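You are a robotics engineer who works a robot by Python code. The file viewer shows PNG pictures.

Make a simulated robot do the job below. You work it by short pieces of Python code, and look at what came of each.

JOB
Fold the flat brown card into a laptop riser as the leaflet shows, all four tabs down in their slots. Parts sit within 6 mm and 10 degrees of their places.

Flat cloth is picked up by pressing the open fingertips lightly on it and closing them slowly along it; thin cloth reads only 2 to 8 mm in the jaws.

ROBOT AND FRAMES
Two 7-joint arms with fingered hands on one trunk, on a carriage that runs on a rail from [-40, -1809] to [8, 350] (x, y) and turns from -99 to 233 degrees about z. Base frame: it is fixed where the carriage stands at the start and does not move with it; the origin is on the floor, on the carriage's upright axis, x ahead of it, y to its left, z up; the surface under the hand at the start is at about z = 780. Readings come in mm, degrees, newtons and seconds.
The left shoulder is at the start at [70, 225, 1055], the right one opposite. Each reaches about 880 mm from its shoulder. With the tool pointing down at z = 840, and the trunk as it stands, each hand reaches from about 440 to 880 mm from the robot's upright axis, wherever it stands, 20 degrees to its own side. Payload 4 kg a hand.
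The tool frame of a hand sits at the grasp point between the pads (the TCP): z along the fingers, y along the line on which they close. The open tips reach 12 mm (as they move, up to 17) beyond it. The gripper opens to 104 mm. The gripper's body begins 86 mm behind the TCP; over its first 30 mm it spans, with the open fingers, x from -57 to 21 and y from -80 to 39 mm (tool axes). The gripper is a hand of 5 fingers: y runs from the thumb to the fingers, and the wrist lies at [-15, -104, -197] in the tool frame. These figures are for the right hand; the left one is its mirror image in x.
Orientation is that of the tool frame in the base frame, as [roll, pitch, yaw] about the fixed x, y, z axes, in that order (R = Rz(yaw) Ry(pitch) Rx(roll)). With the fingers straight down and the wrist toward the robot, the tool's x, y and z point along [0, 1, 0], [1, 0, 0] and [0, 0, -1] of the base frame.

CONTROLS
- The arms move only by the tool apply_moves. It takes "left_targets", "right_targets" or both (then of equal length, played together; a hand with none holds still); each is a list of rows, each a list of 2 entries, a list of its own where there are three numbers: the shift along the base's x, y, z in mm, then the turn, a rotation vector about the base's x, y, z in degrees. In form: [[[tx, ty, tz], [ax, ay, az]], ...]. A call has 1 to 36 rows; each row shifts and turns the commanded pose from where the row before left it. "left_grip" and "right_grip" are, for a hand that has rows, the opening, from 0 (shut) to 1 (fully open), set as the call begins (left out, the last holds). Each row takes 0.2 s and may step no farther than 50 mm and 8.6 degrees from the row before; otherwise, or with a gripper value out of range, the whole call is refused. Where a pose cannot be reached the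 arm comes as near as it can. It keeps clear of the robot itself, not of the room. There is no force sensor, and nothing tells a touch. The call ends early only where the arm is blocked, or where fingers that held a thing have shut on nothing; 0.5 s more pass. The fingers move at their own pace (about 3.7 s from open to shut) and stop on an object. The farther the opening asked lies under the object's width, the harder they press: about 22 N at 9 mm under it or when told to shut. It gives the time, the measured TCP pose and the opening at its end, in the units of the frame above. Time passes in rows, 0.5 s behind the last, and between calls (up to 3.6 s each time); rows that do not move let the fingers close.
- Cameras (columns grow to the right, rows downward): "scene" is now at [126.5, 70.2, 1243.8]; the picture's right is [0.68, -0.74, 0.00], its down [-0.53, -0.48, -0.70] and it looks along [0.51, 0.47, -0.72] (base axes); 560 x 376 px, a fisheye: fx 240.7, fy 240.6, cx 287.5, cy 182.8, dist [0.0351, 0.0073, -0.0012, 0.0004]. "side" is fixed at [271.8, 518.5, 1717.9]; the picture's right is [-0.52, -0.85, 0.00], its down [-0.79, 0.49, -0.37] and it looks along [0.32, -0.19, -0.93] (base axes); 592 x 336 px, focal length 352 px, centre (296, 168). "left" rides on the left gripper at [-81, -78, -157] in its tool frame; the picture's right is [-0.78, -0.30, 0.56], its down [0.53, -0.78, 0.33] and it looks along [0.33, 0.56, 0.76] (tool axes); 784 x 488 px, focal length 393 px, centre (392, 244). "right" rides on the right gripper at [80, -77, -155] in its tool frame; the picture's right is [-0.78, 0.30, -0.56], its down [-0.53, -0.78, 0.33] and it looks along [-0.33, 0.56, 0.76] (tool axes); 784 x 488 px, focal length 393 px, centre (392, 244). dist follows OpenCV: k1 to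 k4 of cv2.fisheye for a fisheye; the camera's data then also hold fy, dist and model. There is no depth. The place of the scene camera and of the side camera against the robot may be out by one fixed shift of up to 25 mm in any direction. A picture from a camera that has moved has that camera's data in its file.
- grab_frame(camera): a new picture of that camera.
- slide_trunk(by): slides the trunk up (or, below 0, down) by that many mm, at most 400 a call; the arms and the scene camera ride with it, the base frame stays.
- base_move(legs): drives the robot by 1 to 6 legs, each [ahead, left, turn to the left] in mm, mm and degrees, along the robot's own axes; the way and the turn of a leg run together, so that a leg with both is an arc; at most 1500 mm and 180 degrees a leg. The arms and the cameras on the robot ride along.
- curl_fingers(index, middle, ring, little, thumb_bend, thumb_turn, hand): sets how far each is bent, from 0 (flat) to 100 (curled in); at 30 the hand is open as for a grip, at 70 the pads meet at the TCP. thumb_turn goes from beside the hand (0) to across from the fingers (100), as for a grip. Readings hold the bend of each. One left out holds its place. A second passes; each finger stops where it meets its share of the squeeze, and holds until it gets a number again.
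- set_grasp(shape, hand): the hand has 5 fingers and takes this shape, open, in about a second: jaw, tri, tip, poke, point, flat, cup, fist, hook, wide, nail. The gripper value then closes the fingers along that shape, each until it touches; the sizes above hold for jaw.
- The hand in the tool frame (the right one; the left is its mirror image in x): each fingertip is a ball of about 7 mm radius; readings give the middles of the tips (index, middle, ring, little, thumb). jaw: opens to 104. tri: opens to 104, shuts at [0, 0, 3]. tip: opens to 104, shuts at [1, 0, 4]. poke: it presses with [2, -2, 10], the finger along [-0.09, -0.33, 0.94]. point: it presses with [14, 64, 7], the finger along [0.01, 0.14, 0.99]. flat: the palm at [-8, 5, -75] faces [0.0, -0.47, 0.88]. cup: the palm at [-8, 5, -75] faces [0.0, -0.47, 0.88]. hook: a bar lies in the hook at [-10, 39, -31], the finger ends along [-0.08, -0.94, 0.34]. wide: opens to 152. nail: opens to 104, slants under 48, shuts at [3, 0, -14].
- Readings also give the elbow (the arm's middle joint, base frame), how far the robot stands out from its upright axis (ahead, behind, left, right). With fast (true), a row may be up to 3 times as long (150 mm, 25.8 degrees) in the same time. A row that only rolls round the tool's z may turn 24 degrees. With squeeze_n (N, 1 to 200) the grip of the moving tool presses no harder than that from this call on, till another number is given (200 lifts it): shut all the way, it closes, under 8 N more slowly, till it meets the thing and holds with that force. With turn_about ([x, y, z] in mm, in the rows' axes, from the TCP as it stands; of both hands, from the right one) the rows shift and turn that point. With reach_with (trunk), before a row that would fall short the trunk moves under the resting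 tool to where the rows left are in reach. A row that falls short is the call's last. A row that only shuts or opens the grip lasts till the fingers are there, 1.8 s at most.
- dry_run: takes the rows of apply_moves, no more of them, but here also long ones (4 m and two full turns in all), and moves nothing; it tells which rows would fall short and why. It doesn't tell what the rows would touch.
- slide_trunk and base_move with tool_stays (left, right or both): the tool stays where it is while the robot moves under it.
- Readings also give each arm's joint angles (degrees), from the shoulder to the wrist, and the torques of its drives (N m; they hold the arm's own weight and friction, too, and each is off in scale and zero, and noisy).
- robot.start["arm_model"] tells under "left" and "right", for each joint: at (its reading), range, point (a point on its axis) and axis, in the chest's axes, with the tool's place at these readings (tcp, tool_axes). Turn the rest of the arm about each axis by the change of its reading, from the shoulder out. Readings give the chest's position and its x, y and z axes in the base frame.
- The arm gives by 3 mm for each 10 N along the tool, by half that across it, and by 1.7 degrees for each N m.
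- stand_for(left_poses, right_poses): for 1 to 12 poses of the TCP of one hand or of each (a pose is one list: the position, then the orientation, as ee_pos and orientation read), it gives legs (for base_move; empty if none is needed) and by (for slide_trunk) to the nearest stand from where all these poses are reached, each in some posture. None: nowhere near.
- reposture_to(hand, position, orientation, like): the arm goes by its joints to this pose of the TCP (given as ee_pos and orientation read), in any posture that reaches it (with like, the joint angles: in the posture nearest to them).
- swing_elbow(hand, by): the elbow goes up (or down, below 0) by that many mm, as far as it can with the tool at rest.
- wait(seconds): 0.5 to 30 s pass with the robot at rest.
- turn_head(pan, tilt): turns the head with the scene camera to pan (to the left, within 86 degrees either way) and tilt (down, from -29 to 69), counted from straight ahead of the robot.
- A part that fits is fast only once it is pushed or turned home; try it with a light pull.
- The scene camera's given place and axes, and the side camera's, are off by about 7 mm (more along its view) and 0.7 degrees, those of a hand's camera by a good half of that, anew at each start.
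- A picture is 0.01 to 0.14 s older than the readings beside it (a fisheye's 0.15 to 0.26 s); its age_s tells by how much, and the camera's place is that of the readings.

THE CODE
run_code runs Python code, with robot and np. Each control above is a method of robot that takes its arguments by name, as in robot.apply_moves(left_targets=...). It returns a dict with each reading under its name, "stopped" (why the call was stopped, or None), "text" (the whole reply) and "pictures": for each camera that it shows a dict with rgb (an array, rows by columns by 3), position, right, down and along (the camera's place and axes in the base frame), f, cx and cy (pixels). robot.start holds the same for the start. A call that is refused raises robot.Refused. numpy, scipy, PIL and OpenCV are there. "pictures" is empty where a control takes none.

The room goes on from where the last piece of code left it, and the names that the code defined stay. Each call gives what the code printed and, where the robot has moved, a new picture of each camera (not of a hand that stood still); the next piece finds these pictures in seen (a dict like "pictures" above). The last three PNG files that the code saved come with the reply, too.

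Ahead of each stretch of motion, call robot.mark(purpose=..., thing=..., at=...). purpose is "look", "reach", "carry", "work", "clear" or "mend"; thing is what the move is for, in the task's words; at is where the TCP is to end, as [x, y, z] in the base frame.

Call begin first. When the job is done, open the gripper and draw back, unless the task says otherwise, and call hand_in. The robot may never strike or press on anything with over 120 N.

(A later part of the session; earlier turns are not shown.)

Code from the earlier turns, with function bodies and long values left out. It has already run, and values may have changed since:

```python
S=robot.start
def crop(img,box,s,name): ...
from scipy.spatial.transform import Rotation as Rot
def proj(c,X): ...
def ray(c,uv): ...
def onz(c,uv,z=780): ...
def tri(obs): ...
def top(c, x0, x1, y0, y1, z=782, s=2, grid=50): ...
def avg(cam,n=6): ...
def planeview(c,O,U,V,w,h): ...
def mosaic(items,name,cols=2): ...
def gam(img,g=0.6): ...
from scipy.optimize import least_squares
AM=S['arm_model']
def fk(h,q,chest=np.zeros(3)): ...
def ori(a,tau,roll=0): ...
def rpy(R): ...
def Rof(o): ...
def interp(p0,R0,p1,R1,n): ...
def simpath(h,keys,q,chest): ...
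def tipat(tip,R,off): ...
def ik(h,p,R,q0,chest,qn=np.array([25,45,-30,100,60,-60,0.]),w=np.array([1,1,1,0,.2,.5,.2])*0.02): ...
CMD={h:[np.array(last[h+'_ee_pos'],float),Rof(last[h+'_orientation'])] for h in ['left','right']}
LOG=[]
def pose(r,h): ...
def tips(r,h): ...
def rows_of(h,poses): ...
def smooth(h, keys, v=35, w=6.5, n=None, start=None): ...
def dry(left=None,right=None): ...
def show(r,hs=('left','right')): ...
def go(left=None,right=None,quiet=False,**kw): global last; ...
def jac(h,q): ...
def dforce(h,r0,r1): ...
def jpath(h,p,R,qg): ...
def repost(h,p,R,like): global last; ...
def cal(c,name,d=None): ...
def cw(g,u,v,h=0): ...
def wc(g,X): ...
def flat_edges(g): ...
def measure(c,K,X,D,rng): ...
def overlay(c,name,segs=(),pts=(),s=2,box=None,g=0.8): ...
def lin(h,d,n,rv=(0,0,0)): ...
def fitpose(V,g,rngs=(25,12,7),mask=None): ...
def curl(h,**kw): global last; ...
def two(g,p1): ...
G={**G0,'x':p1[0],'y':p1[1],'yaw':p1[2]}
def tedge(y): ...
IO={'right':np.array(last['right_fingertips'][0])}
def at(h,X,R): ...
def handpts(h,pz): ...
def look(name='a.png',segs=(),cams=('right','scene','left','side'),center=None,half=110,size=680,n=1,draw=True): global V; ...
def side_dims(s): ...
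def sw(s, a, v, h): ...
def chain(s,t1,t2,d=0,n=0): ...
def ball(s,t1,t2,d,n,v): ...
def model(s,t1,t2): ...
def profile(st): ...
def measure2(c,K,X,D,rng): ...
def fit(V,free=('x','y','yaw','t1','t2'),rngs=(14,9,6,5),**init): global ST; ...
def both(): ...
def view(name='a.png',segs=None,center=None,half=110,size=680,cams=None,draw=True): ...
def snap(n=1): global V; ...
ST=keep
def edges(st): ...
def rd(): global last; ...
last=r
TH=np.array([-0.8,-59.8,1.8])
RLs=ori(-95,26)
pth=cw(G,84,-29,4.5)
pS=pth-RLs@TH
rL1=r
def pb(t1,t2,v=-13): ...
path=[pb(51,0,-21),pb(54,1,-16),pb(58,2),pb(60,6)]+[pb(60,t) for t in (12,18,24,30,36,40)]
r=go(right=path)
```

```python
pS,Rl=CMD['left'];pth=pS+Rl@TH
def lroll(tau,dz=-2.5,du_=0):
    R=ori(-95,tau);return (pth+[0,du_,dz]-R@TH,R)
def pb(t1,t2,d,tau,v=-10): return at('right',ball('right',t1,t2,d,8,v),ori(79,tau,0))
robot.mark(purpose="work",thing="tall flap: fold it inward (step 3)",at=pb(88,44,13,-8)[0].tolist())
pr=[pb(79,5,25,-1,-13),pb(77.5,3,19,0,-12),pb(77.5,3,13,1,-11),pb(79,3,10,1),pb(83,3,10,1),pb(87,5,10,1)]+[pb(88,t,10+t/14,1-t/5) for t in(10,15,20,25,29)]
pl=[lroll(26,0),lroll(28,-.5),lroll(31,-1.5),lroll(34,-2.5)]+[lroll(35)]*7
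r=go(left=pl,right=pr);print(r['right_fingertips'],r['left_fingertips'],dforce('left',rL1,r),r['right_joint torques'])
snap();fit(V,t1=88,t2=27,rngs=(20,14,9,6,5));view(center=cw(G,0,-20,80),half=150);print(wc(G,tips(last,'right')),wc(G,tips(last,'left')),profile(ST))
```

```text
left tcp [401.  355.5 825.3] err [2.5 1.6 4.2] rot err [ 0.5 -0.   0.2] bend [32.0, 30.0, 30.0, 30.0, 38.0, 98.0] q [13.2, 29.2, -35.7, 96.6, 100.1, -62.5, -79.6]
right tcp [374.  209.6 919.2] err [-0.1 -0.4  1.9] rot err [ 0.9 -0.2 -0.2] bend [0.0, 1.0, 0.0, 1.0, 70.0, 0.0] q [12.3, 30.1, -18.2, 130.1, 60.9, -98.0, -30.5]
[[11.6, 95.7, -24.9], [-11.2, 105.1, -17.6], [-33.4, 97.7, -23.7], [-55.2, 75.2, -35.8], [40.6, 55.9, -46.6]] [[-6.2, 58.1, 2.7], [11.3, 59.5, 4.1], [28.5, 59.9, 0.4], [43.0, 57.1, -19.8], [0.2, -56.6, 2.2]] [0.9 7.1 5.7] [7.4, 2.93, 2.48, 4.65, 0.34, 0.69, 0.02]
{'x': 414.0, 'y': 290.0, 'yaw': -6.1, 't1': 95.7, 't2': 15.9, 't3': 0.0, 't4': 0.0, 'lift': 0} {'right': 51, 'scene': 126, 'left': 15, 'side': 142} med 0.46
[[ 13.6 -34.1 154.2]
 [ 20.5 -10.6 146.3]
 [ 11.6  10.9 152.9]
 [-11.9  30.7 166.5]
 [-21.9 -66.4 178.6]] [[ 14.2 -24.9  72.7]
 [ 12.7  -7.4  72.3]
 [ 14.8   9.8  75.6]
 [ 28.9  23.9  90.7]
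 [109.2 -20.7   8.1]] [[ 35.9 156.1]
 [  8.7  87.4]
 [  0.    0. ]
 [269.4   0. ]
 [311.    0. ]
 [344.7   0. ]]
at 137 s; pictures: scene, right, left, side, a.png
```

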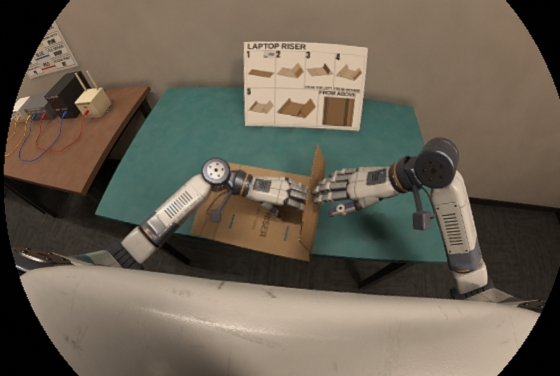

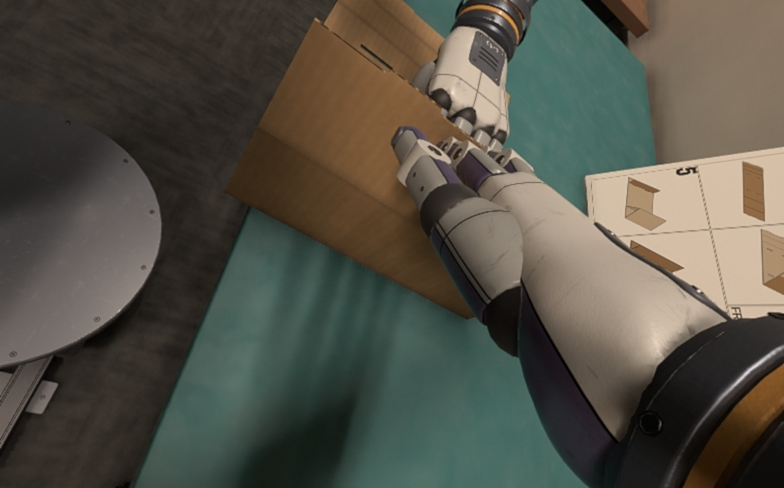

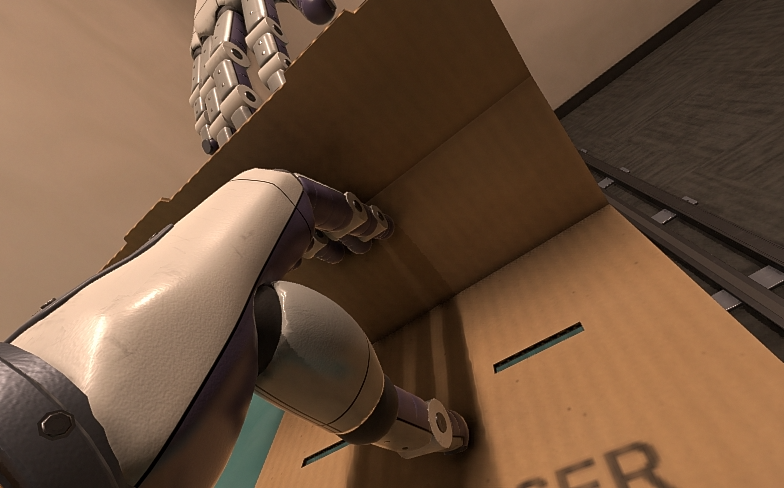

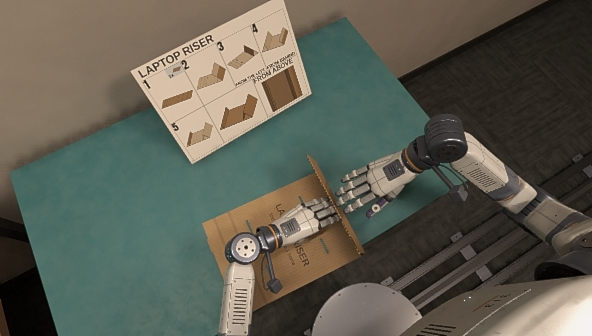

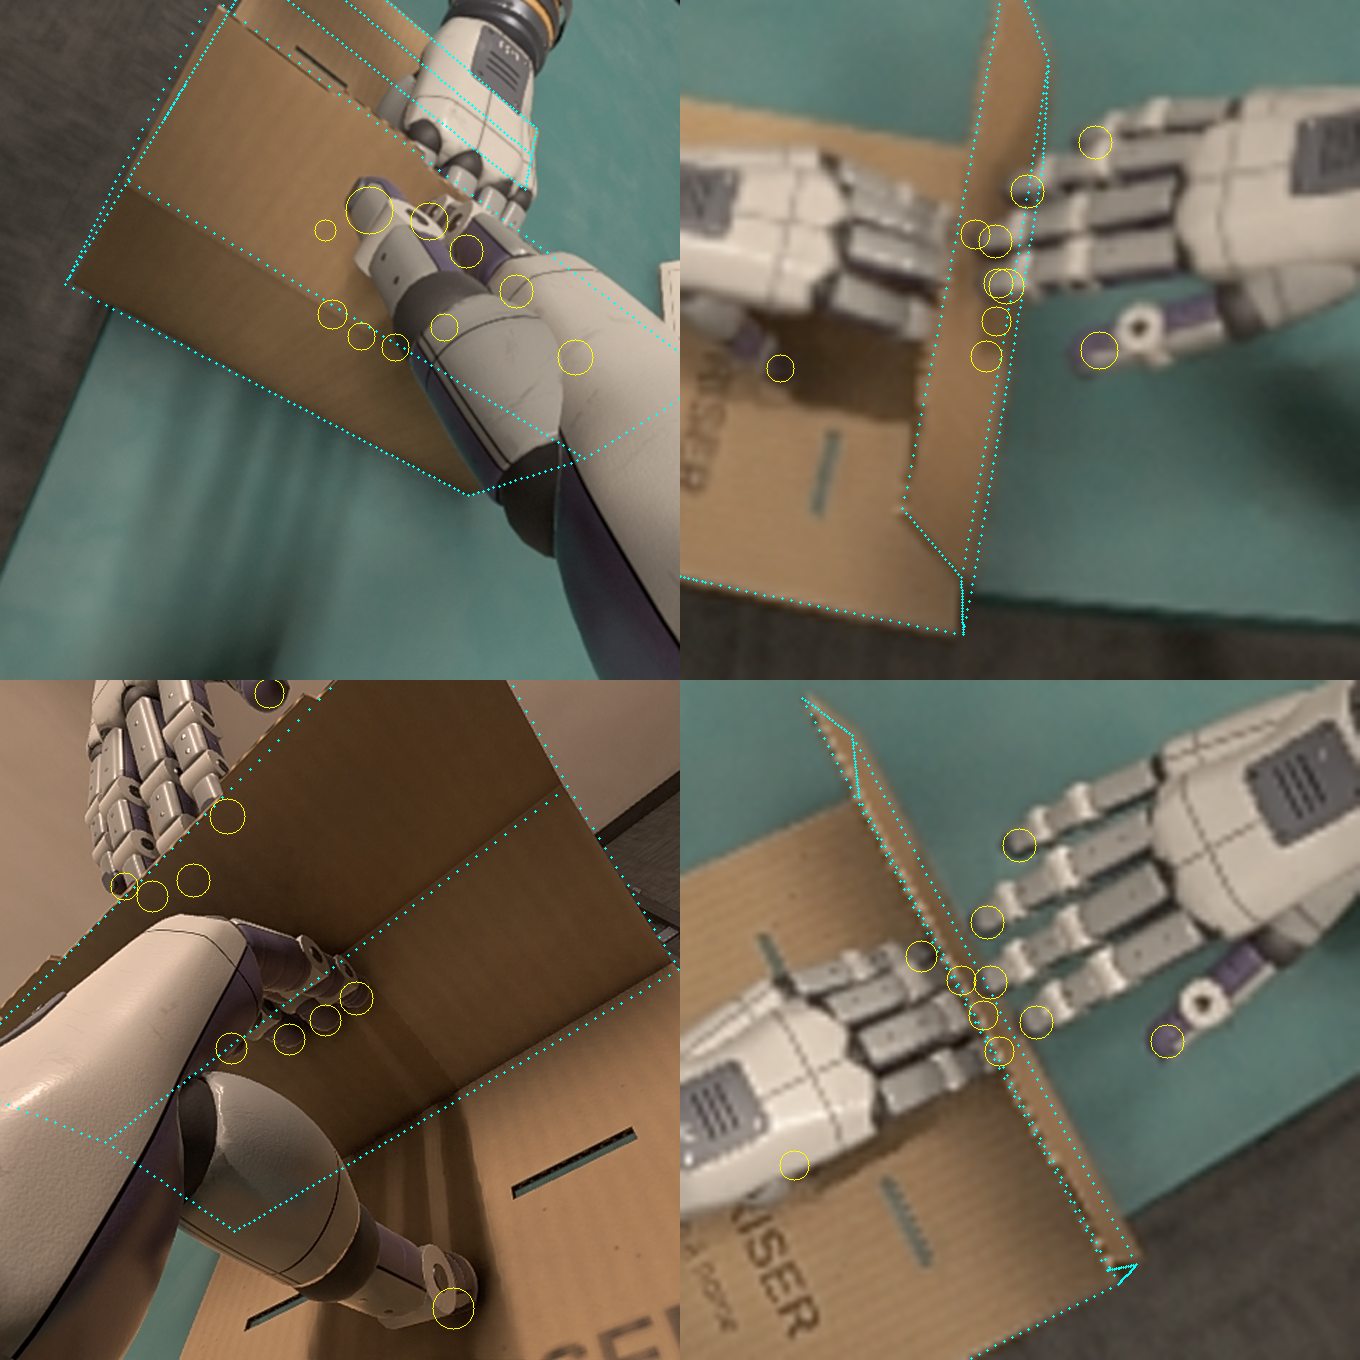

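```python
print(wc(G,CMD['right'][0]+CMD['right'][1]@IO['right']),wc(G,ball('right',95.7,16,13,8,-10)))
pr=[pb(95.7,t,13+(t-16)/12,-5-(t-16)/5) for t in(20,24,28,32,36,39)]
r=go(right=pr);show(r,['left']);print(r['right_fingertips'][:3],r['left_fingertips'],dforce('left',rL1,r),r['right_joint torques'])
snap();fit(V,t1=96,t2=38,rngs=(14,9,6,5));view(center=cw(G,20,-20,80),half=150);print(wc(G,tips(last,'right')),wc(G,tips(last,'left')),profile(ST))
```

```text
[ 21.7 -11.1 145.6] [ 21.5 -10.  145.8]
right tcp [377.6 229.7 918.3] err [ 0.3 -0.6  3. ] rot err [ 1.9 -0.8 -0.1] bend [0.0, 1.0, 0.0, 1.0, 70.0, 0.0] q [18.5, 29.9, -26.7, 129.2, 57.6, -98.7, -24.5]
left tcp [401.8 358.9 822.6] err [3.3 5.  1.5] rot err [ 0.1 -0.1  0.5] bend [31.0, 30.0, 30.0, 30.0, 38.0, 98.0] q [12.7, 29.3, -35.2, 96.2, 100.7, -62.5, -80.5]
[[11.6, 95.7, -24.9], [-9.5, 103.0, -16.5], [-33.4, 97.7, -23.7]] [[-6.2, 57.4, 3.2], [11.6, 58.1, 4.8], [28.5, 59.9, 0.4], [43.0, 57.1, -19.8], [-0.5, -48.9, 3.8]] [ 2.5 11.9 -0.7] [7.21, -0.06, 1.48, 3.75, 0.3, 1.33, 0.06]
{'x': 415.2, 'y': 286.5, 'yaw': -5.7, 't1': 96.5, 't2': 34.3, 't3': 0.0, 't4': 0.0, 'lift': 0} {'right': 59, 'scene': 115, 'left': 26, 'side': 148} med 0.27
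[[ 38.5 -34.1 146.9]
 [ 42.6 -12.5 137.8]
 [ 36.1  10.8 145.8]
 [ 13.5  30.5 160.9]
 [  4.9 -66.7 173.5]] [[ 21.7 -25.7  69.5]
 [ 20.5  -7.9  68.6]
 [ 21.9   9.   73.3]
 [ 36.1  23.2  88.3]
 [108.6 -21.7   8.2]] [[ 58.1 143.2]
 [  9.9  87.2]
 [  0.    0. ]
 [269.4   0. ]
 [311.    0. ]
 [344.7   0. ]]
at 142 s; pictures: scene, right, left, side, a.png
```

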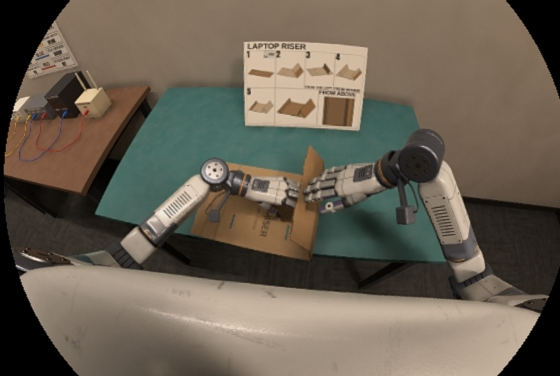

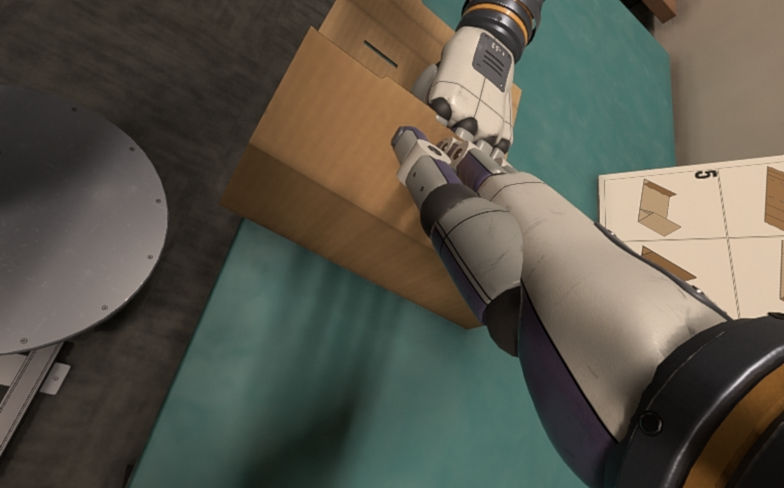

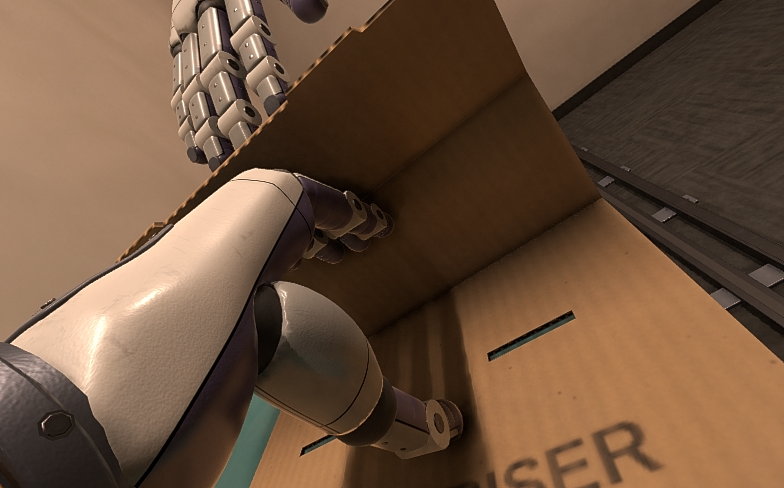

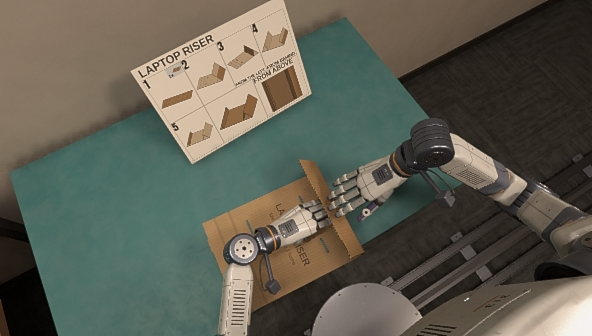

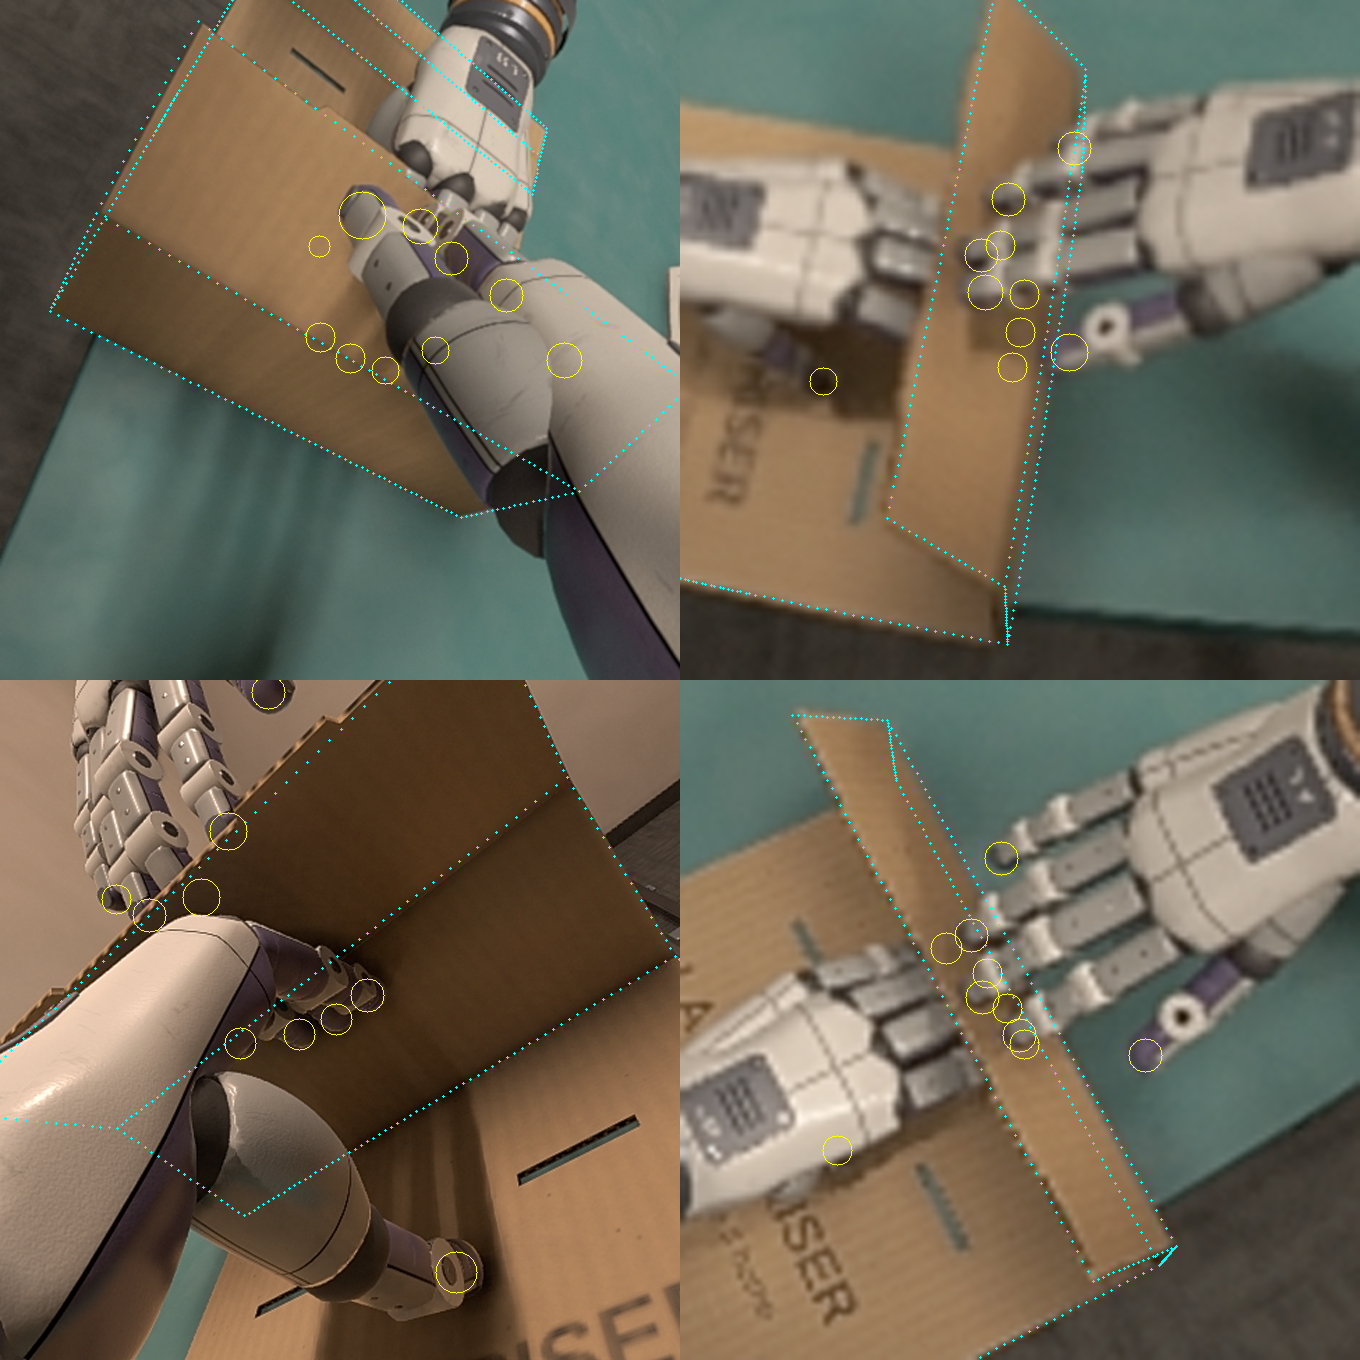

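```python
def axes_of(h,q):
    m=AM[h];R=np.eye(3);A=[]
    for i in range(7):
        a=np.array(m['axis'][i]);a=a/np.linalg.norm(a);A.append(R@a);R=R@Rot.from_rotvec(a*np.radians(q[i]-m['at'][i])).as_matrix()
    return np.array(A)
def greg(h,q):
    p,R,pts=fk(h,q);A=axes_of(h,q);cols=[]
    for X,nj in [(pts[3],3),(pts[5],5),(pts[6],7),(p,7),(p+R@[100,0,-100],7)]:
        t=np.cross(A,(X-pts)/1000)[:,2]*9.81;t[nj:]=0;cols.append(t)
    return np.array(cols).T
GM={}
def fitgrav(h,rs):
    Y=[greg(h,r[h+'_joint angles']) for r in rs];tq=np.array([r[h+'_joint torques'] for r in rs]);sg=np.array([.25,.25,.2,.2,.06,.06,.04])
    def res(x): return np.r_[((np.array([y@x[:5] for y in Y])*(1+x[5:12])+x[12:19]-tq)/sg).ravel(),x[5:12]/.05,x[12:19]/(sg*1.5)]
    s=least_squares(res,np.r_[np.ones(5),np.zeros(14)]);GM[h]=s.x;print(h,np.round(s.x,2).tolist(),np.std(s.fun))
def force(h,r,X=None):
    q=r[h+'_joint angles'];x=GM[h];dt=(np.array(r[h+'_joint torques'])-x[12:19])/(1+x[5:12])-greg(h,q)@x[:5]
    p,R,pts=fk(h,q);A=axes_of(h,q);X=p+R@np.array(r[h+'_fingertips'][1] if X is None else X);J=np.cross(A,(X-pts)/1000);sg=np.array([.3,.3,.25,.25,.1,.1,.06])
    F=-np.linalg.lstsq(J/sg[:,None],dt/sg,rcond=None)[0]
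    return wc(G,F+cw(G,0,0))   # force on the hand: u, v, h
for i,r_ in enumerate(LOG): print(i,r_['clock'],r_['right_ee_pos'],r_['left_ee_pos'])
```

```text
0 10.7 [630.3, 354.7, 1282.3] [473.6, 365.0, 859.5]
1 12.0 [630.4, 354.4, 1282.3] [475.9, 356.0, 804.9]
2 13.0 [630.4, 354.6, 1282.3] [475.7, 360.0, 794.3]
3 13.4 [630.3, 354.5, 1282.3] [475.8, 359.9, 794.0]
4 13.8 [629.8, 354.8, 1282.6] [475.8, 360.5, 793.1]
5 14.3 [631.3, 356.4, 1282.0] [476.3, 360.3, 792.8]
6 16.8 [632.6, 355.3, 1283.5] [411.8, 359.2, 792.3]
7 20.3 [632.6, 355.5, 1283.4] [402.7, 359.4, 792.0]
8 28.4 [299.0, 29.7, 905.7] [402.6, 359.1, 791.7]
9 33.9 [299.3, 29.6, 905.6] [402.8, 359.0, 791.7]
10 47.9 [286.4, 68.6, 751.0] [402.6, 358.8, 791.6]
11 53.5 [288.4, 90.6, 739.6] [402.5, 358.6, 791.8]
12 55.4 [288.6, 94.7, 765.7] [401.8, 358.5, 792.8]
13 57.3 [293.3, 110.8, 801.8] [402.6, 358.8, 795.6]
14 60.2 [293.1, 96.5, 757.5] [401.3, 358.2, 794.7]
15 65.0 [293.2, 96.6, 757.3] [374.4, 420.7, 807.9]
16 69.8 [294.0, 100.5, 758.2] [374.9, 418.3, 791.9]
17 71.3 [294.0, 100.7, 758.5] [375.0, 418.6, 792.2]
18 77.8 [294.0, 100.7, 758.7] [375.0, 418.3, 792.4]
19 80.8 [314.3, 42.0, 772.1] [375.1, 418.3, 792.3]
20 82.0 [314.1, 42.2, 772.1] [375.1, 418.3, 792.3]
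21 84.8 [329.7, 56.5, 743.3] [375.7, 419.3, 792.7]
22 91.0 [333.8, 78.3, 737.4] [375.5, 418.9, 792.7]
23 97.4 [347.7, 144.8, 856.0] [375.8, 419.1, 792.5]
24 103.8 [360.5, 230.3, 886.4] [375.8, 419.0, 792.6]
25 108.3 [351.7, 177.1, 880.6] [375.9, 419.2, 792.6]
26 113.7 [350.9, 156.9, 872.3] [376.0, 418.9, 792.5]
27 119.3 [344.7, 121.8, 844.3] [375.9, 418.9, 792.6]
28 128.9 [344.9, 121.8, 844.3] [398.3, 348.1, 819.1]
29 131.4 [362.8, 170.5, 898.5] [399.9, 349.7, 819.6]
30 134.4 [374.0, 209.6, 919.2] [401.0, 355.5, 825.3]
31 140.3 [377.6, 229.7, 918.3] [401.8, 358.9, 822.6]
at 142 s; pictures: none, as the robot has not moved
```

```python
fitgrav('right',[S]+[LOG[i] for i in(0,8,9,10,11,15,18,19,20,21,27,28)])
fitgrav('left',[S]+[LOG[i] for i in(0,1,2,15)])
for i in range(5,len(LOG)): print(i,'R',force('right',LOG[i]),'L',force('left',LOG[i],[0,20,0]))
crop(gam(V['left']['rgb'],.45),(270,130,430,270),8,'a.png')
```

```text
right [2.68, -2.35, 5.16, -0.87, 0.05, -0.02, -0.05, 0.03, 0.04, -0.02, 0.01, 0.0, -0.32, -0.04, 0.42, 0.54, -0.0, -0.11, 0.02] 0.8443205502838892
left [2.67, 68.73, -98.44, 27.16, 4.55, -0.06, -0.01, -0.05, 0.11, 0.0, 0.0, -0.0, -0.16, 0.55, -0.47, 0.4, 0.09, 0.02, -0.04] 0.8053471094250166
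5 R [ 0.1 -0.1  0.1] L [ 1.5 -0.2  7.5]
6 R [-0.1  0.2 -0. ] L [-0.4  2.3  5.6]
7 R [ 0.1  0.1 -0. ] L [0.4 3.  7.3]
8 R [0.2 0.2 0. ] L [1.  1.4 6.8]
9 R [-0.1 -0.1  0.3] L [1.4 1.5 7.4]
10 R [ 0.1 -0.1 -0. ] L [0.5 1.4 6.5]
11 R [-0.5  0.1 -0.3] L [0.6 1.1 7.3]
12 R [ 0.1  0.2 -2.2] L [0.4 1.6 9.2]
13 R [-5.6 -0.8 -1.9] L [ 3.5  0.7 17.1]
14 R [-0.3 -0.7 -0.7] L [-2.8  1.1  4.6]
15 R [ 0.8  0.3 -0.6] L [-0.1  0.   0.3]
16 R [-0.5 -0.1 -0.9] L [ 1.6 -0.1 10. ]
17 R [ 0.   0.4 -0.6] L [1.8 0.  9.8]
18 R [-0.1 -0.1  0. ] L [ 1.6 -0.3 10.1]
19 R [0.2 0.  0.3] L [ 2.1 -0.5 10.9]
20 R [ 0.2 -0.  -0.3] L [ 1.4 -0.1  9.9]
21 R [-0.7 -0.4  0.6] L [ 1.3  0.2 10.3]
22 R [-2.9 -0.8  1.2] L [ 1.3 -0.3 10.7]
23 R [-1.   0.  -1.9] L [1.1 0.  9.3]
24 R [-0.4 -0.  -1.1] L [ 1.5  0.  10.3]
25 R [-0.5 -0.2  0.2] L [ 2.1  0.  10.8]
26 R [-0.8 -0.2 -0.3] L [1.2 0.1 9.8]
27 R [ 1.2  0.4 -0.5] L [0.9 0.6 9.5]
28 R [-0.7 -0.3  0.4] L [-8.9 -0.1 14.2]
29 R [-4.  -0.4  0.3] L [-3.9  0.  16.9]
30 R [-3.3 -0.4  2.9] L [-1.5 -1.1 24.5]
31 R [-10.2  -1.7   7.5] L [ 4.1 -1.1 19.8]
at 142 s; pictures: a.png
```

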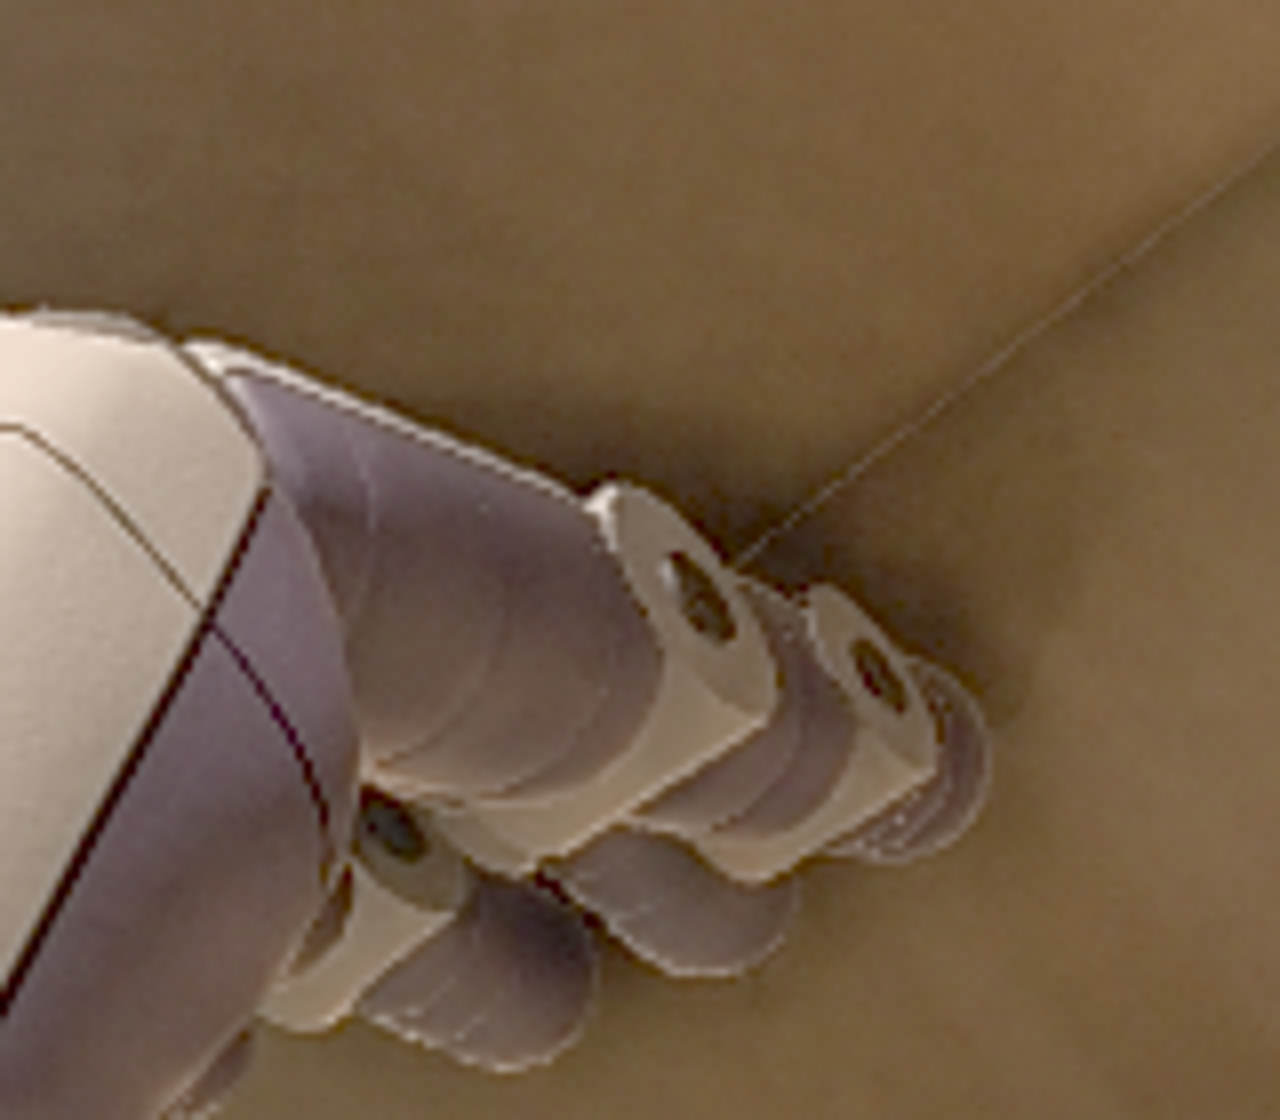

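```python
def fitgrav(h,rs,m0=None,sm=1.):
    Y=[greg(h,r[h+'_joint angles']) for r in rs];tq=np.array([r[h+'_joint torques'] for r in rs]);sg=np.array([.25,.25,.2,.2,.06,.06,.04]);m0=np.array([2.7,1.,.7,.2,0]) if m0 is None else m0
    def res(x): return np.r_[((np.array([y@x[:5] for y in Y])*(1+x[5:12])+x[12:19]-tq)/sg).ravel(),x[5:12]/.05,x[12:19]/(sg*1.5),(x[:5]-m0)/sm]
    s=least_squares(res,np.r_[np.ones(5),np.zeros(14)]);GM[h]=s.x;print(h,np.round(s.x,2).tolist(),np.std(s.fun))
FREE={'right':[S]+[LOG[i] for i in(0,8,9,10,11,15,18,19,20,21,27,28)],'left':[S]+[LOG[i] for i in(0,1,2,15)]}
fitgrav('right',FREE['right']);fitgrav('left',FREE['left'],GM['right'][:5],.02)
for i in (28,29,30,31): print(i,'R',force('right',LOG[i]),'L',force('left',LOG[i],[0,20,0]))
def cmdtip(h): return wc(G,CMD[h][0]+CMD[h][1]@IO[h])
b=cmdtip('left');print(b,wc(G,CMD['left'][0]+CMD['left'][1]@TH))
tgt=at('left',cw(G,b[0]+1,b[1],b[2]-15),ori(-95,26));print(wc(G,tgt[0]+tgt[1]@TH))
r=go(left=interp(*CMD['left'],*tgt,4));show(r,['right'])
def rep(r=None):
    r=r or last;print('F R',force('right',r),'L',force('left',r,[0,20,0]));print('tips R',wc(G,tips(r,'right'))[[0,1,2,4]].round(1).tolist());print('tips L',wc(G,tips(r,'left'))[[0,1,2,4]].round(1).tolist());print('profile',profile(ST).round(1).tolist())
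snap();fit(V,t2=37,rngs=(14,9,6,5));view(center=cw(G,20,-20,80),half=150);rep()
```

```text
right [2.69, -0.51, 2.56, -0.08, 0.03, -0.02, -0.05, 0.01, 0.03, -0.01, 0.03, 0.0, -0.29, -0.04, 0.48, 0.58, -0.06, -0.09, -0.03] 0.8967802799137948
left [2.69, -0.51, 2.56, -0.08, 0.01, -0.07, -0.02, -0.06, 0.11, 0.01, -0.02, -0.0, -0.25, 0.52, -0.52, 0.26, 0.24, -0.09, 0.07] 0.8907368124697509
28 R [-0.6 -0.2  0.3] L [0.9 0.  2.7]
29 R [-4.2 -0.4  0.1] L [6.1 0.2 4.8]
30 R [-3.5 -0.5  2.7] L [8.6 0.3 7.6]
31 R [-10.4  -1.7   7.3] L [14.2  0.3  2.6]
[ 14.7 -11.5  68.3] [113.3 -24.6   2. ]
[123.5 -24.7   3.3]
left tcp [399.  361.7 816.7] err [0.  2.7 2.3] rot err [-0.7 -0.   0.3] bend [31.0, 28.0, 30.0, 30.0, 37.0, 97.0] q [15.4, 30.8, -39.0, 99.6, 91.9, -61.3, -71.8]
right tcp [377.1 230.6 917.3] err [-0.2  0.3  2. ] rot err [ 0.9 -0.2 -0.4] bend [0.0, 0.0, 0.0, 1.0, 70.0, 0.0] q [19.0, 29.6, -27.5, 128.9, 57.1, -99.5, -23.9]
{'x': 415.1, 'y': 286.6, 'yaw': -5.7, 't1': 94.5, 't2': 39.9, 't3': 0.0, 't4': 0.0, 'lift': 0} {'right': 63, 'scene': 112, 'left': 25, 'side': 147} med 0.33
F R [-5.2 -0.6  2.7] L [4.7 1.2 4.3]
tips R [[39.5, -34.0, 144.1], [52.4, -9.3, 142.3], [36.8, 10.9, 142.6], [6.5, -66.5, 171.6]]
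tips L [[20.3, -28.8, 56.3], [14.9, -11.4, 59.7], [19.9, 5.9, 60.0], [113.9, -26.7, 9.5]]
profile [[58.4, 140.4], [6.8, 87.5], [0.0, 0.0], [269.4, 0.0], [311.0, 0.0], [344.7, 0.0]]
at 148 s; pictures: scene, right, left, side, a.png
```

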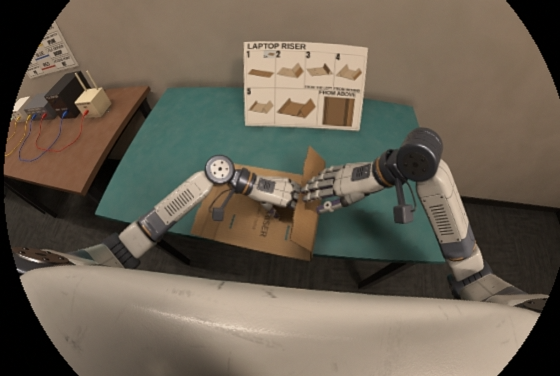

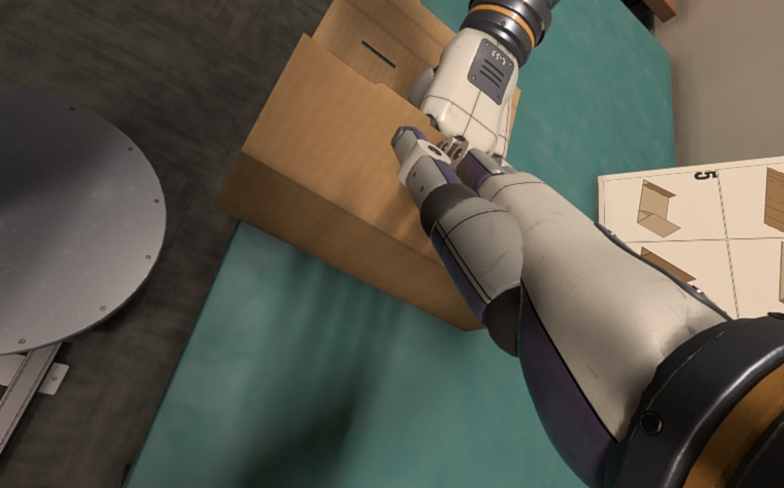

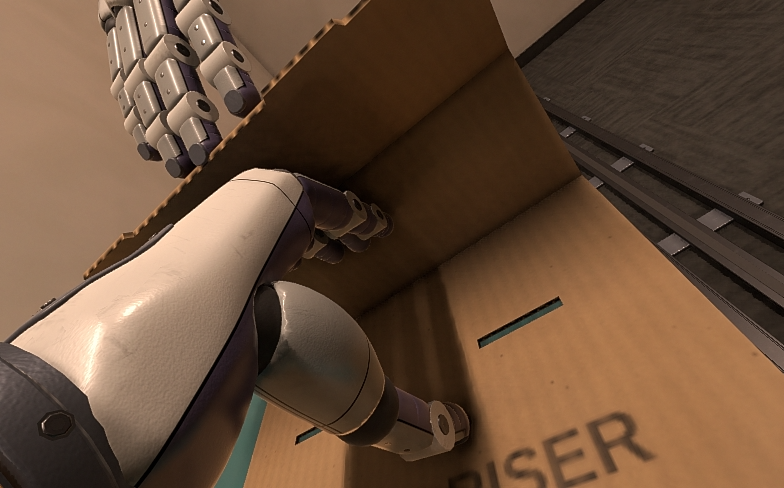

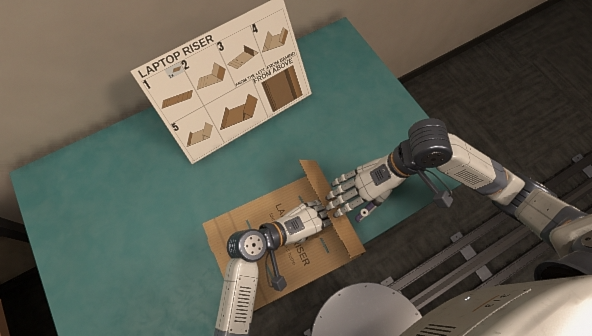

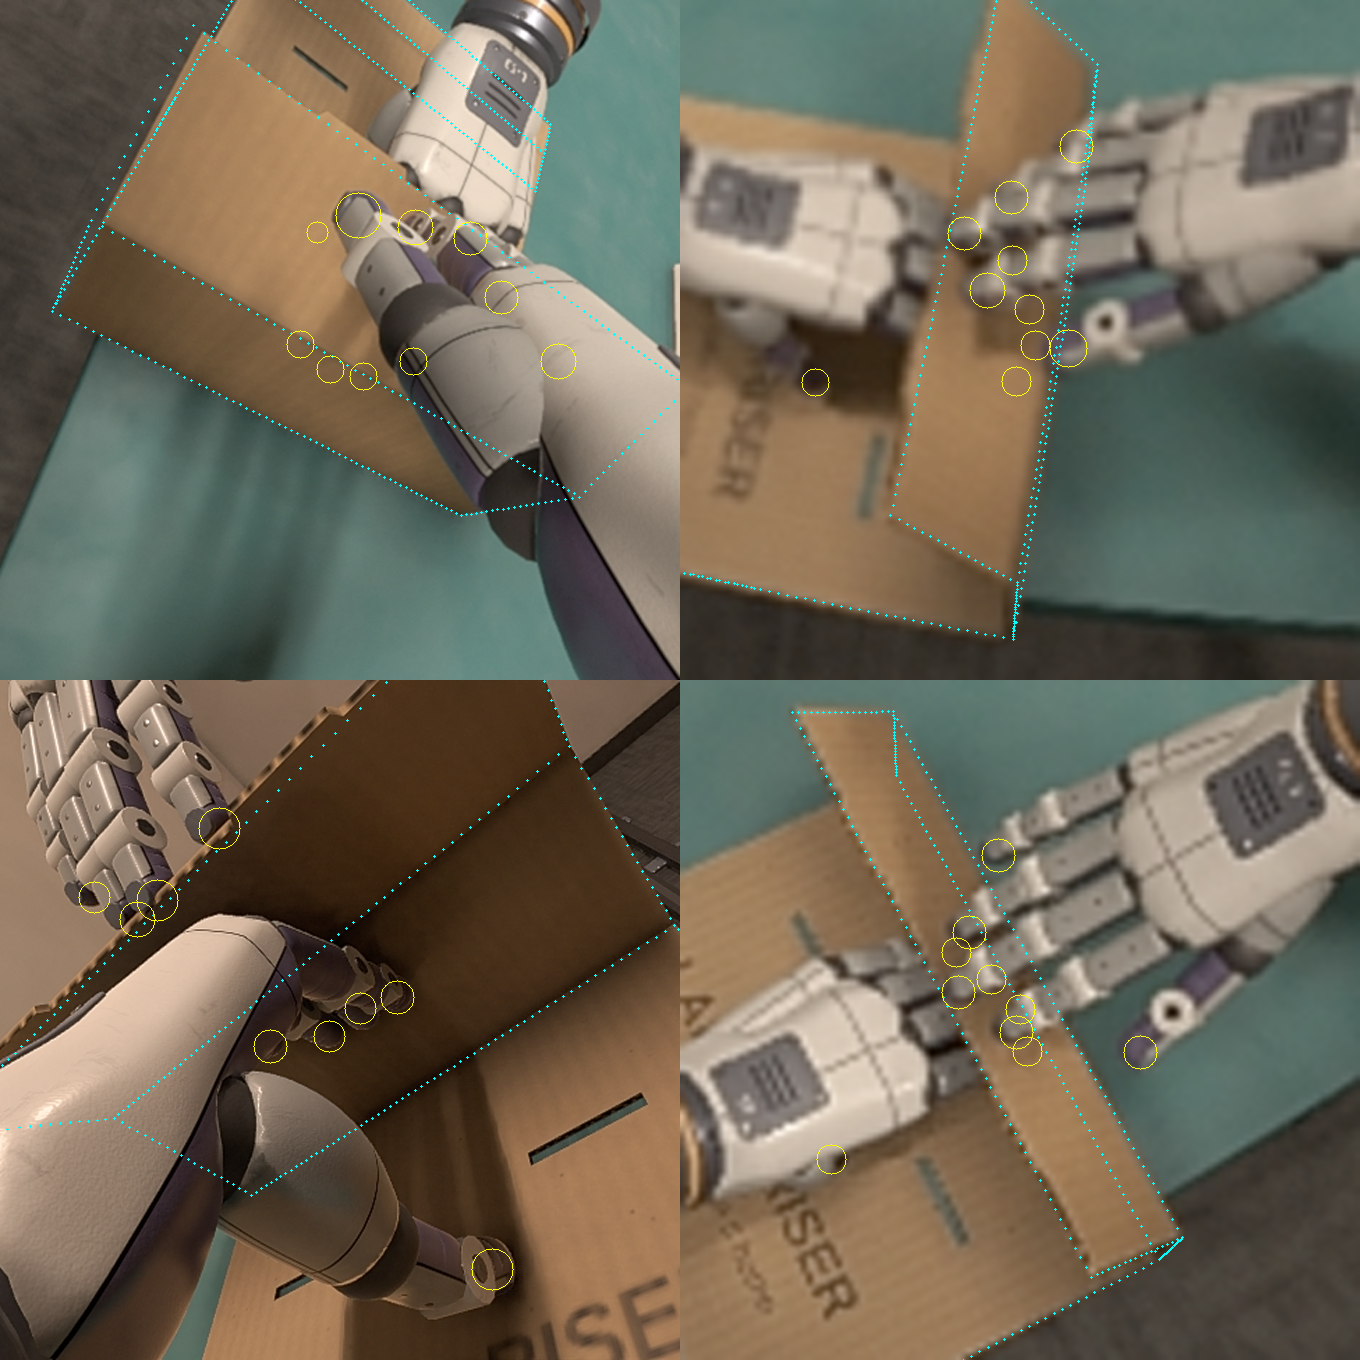

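```python
b=cmdtip('left');print(cmdtip('right'),wc(G,ball('right',94.5,40,13,8,-10)))
tgt=at('left',cw(G,b[0]+0,b[1],b[2]-17),ori(-95,17));print(wc(G,tgt[0]+tgt[1]@TH))
pl=interp(*CMD['left'],*tgt,5);pl+=[pl[-1]]*2
pr=[pb(94.5,t,14+(t-40)/2.6,-10-(t-40)/5) for t in(41,44,48,52,56,59,61)]
r=go(left=pl,right=pr)
snap();fit(V,t2=58,rngs=(14,9,6,5));view(center=cw(G,30,-20,80),half=150);rep()
```

```text
[ 46.  -11.2 134.7] [ 42.1 -10.  136.3]
[129.9 -24.8   3.8]
left tcp [398.3 361.2 808.9] err [-0.9 -0.6  2.6] rot err [0.  0.1 0.2] bend [31.0, 30.0, 30.0, 30.0, 38.0, 97.0] q [19.3, 31.1, -43.8, 102.7, 80.7, -62.6, -60.4]
right tcp [380.3 234.7 909. ] err [1.5 0.8 3.2] rot err [ 1.5 -0.8 -0.2] bend [0.0, 5.0, 0.0, 1.0, 70.0, 0.0] q [23.4, 30.5, -34.4, 127.5, 55.1, -99.4, -20.4]
{'x': 415.4, 'y': 286.4, 'yaw': -5.7, 't1': 99.3, 't2': 31.7, 't3': 0.0, 't4': 0.0, 'lift': 0} {'right': 49, 'scene': 109, 'left': 19, 'side': 160} med 0.33
F R [-0.2  1.9  7. ] L [-0.5 -0.8  3.8]
tips R [[44.6, -31.8, 129.0], [42.8, -9.5, 116.4], [41.9, 13.1, 127.8], [13.5, -64.3, 158.6]]
tips L [[16.8, -29.7, 39.3], [15.5, -12.4, 38.8], [15.8, 5.0, 42.7], [120.7, -25.2, 7.7]]
profile [[62.7, 142.4], [14.2, 86.6], [0.0, 0.0], [269.4, 0.0], [311.0, 0.0], [344.7, 0.0]]
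at 154 s; pictures: scene, right, left, side, a.png
```

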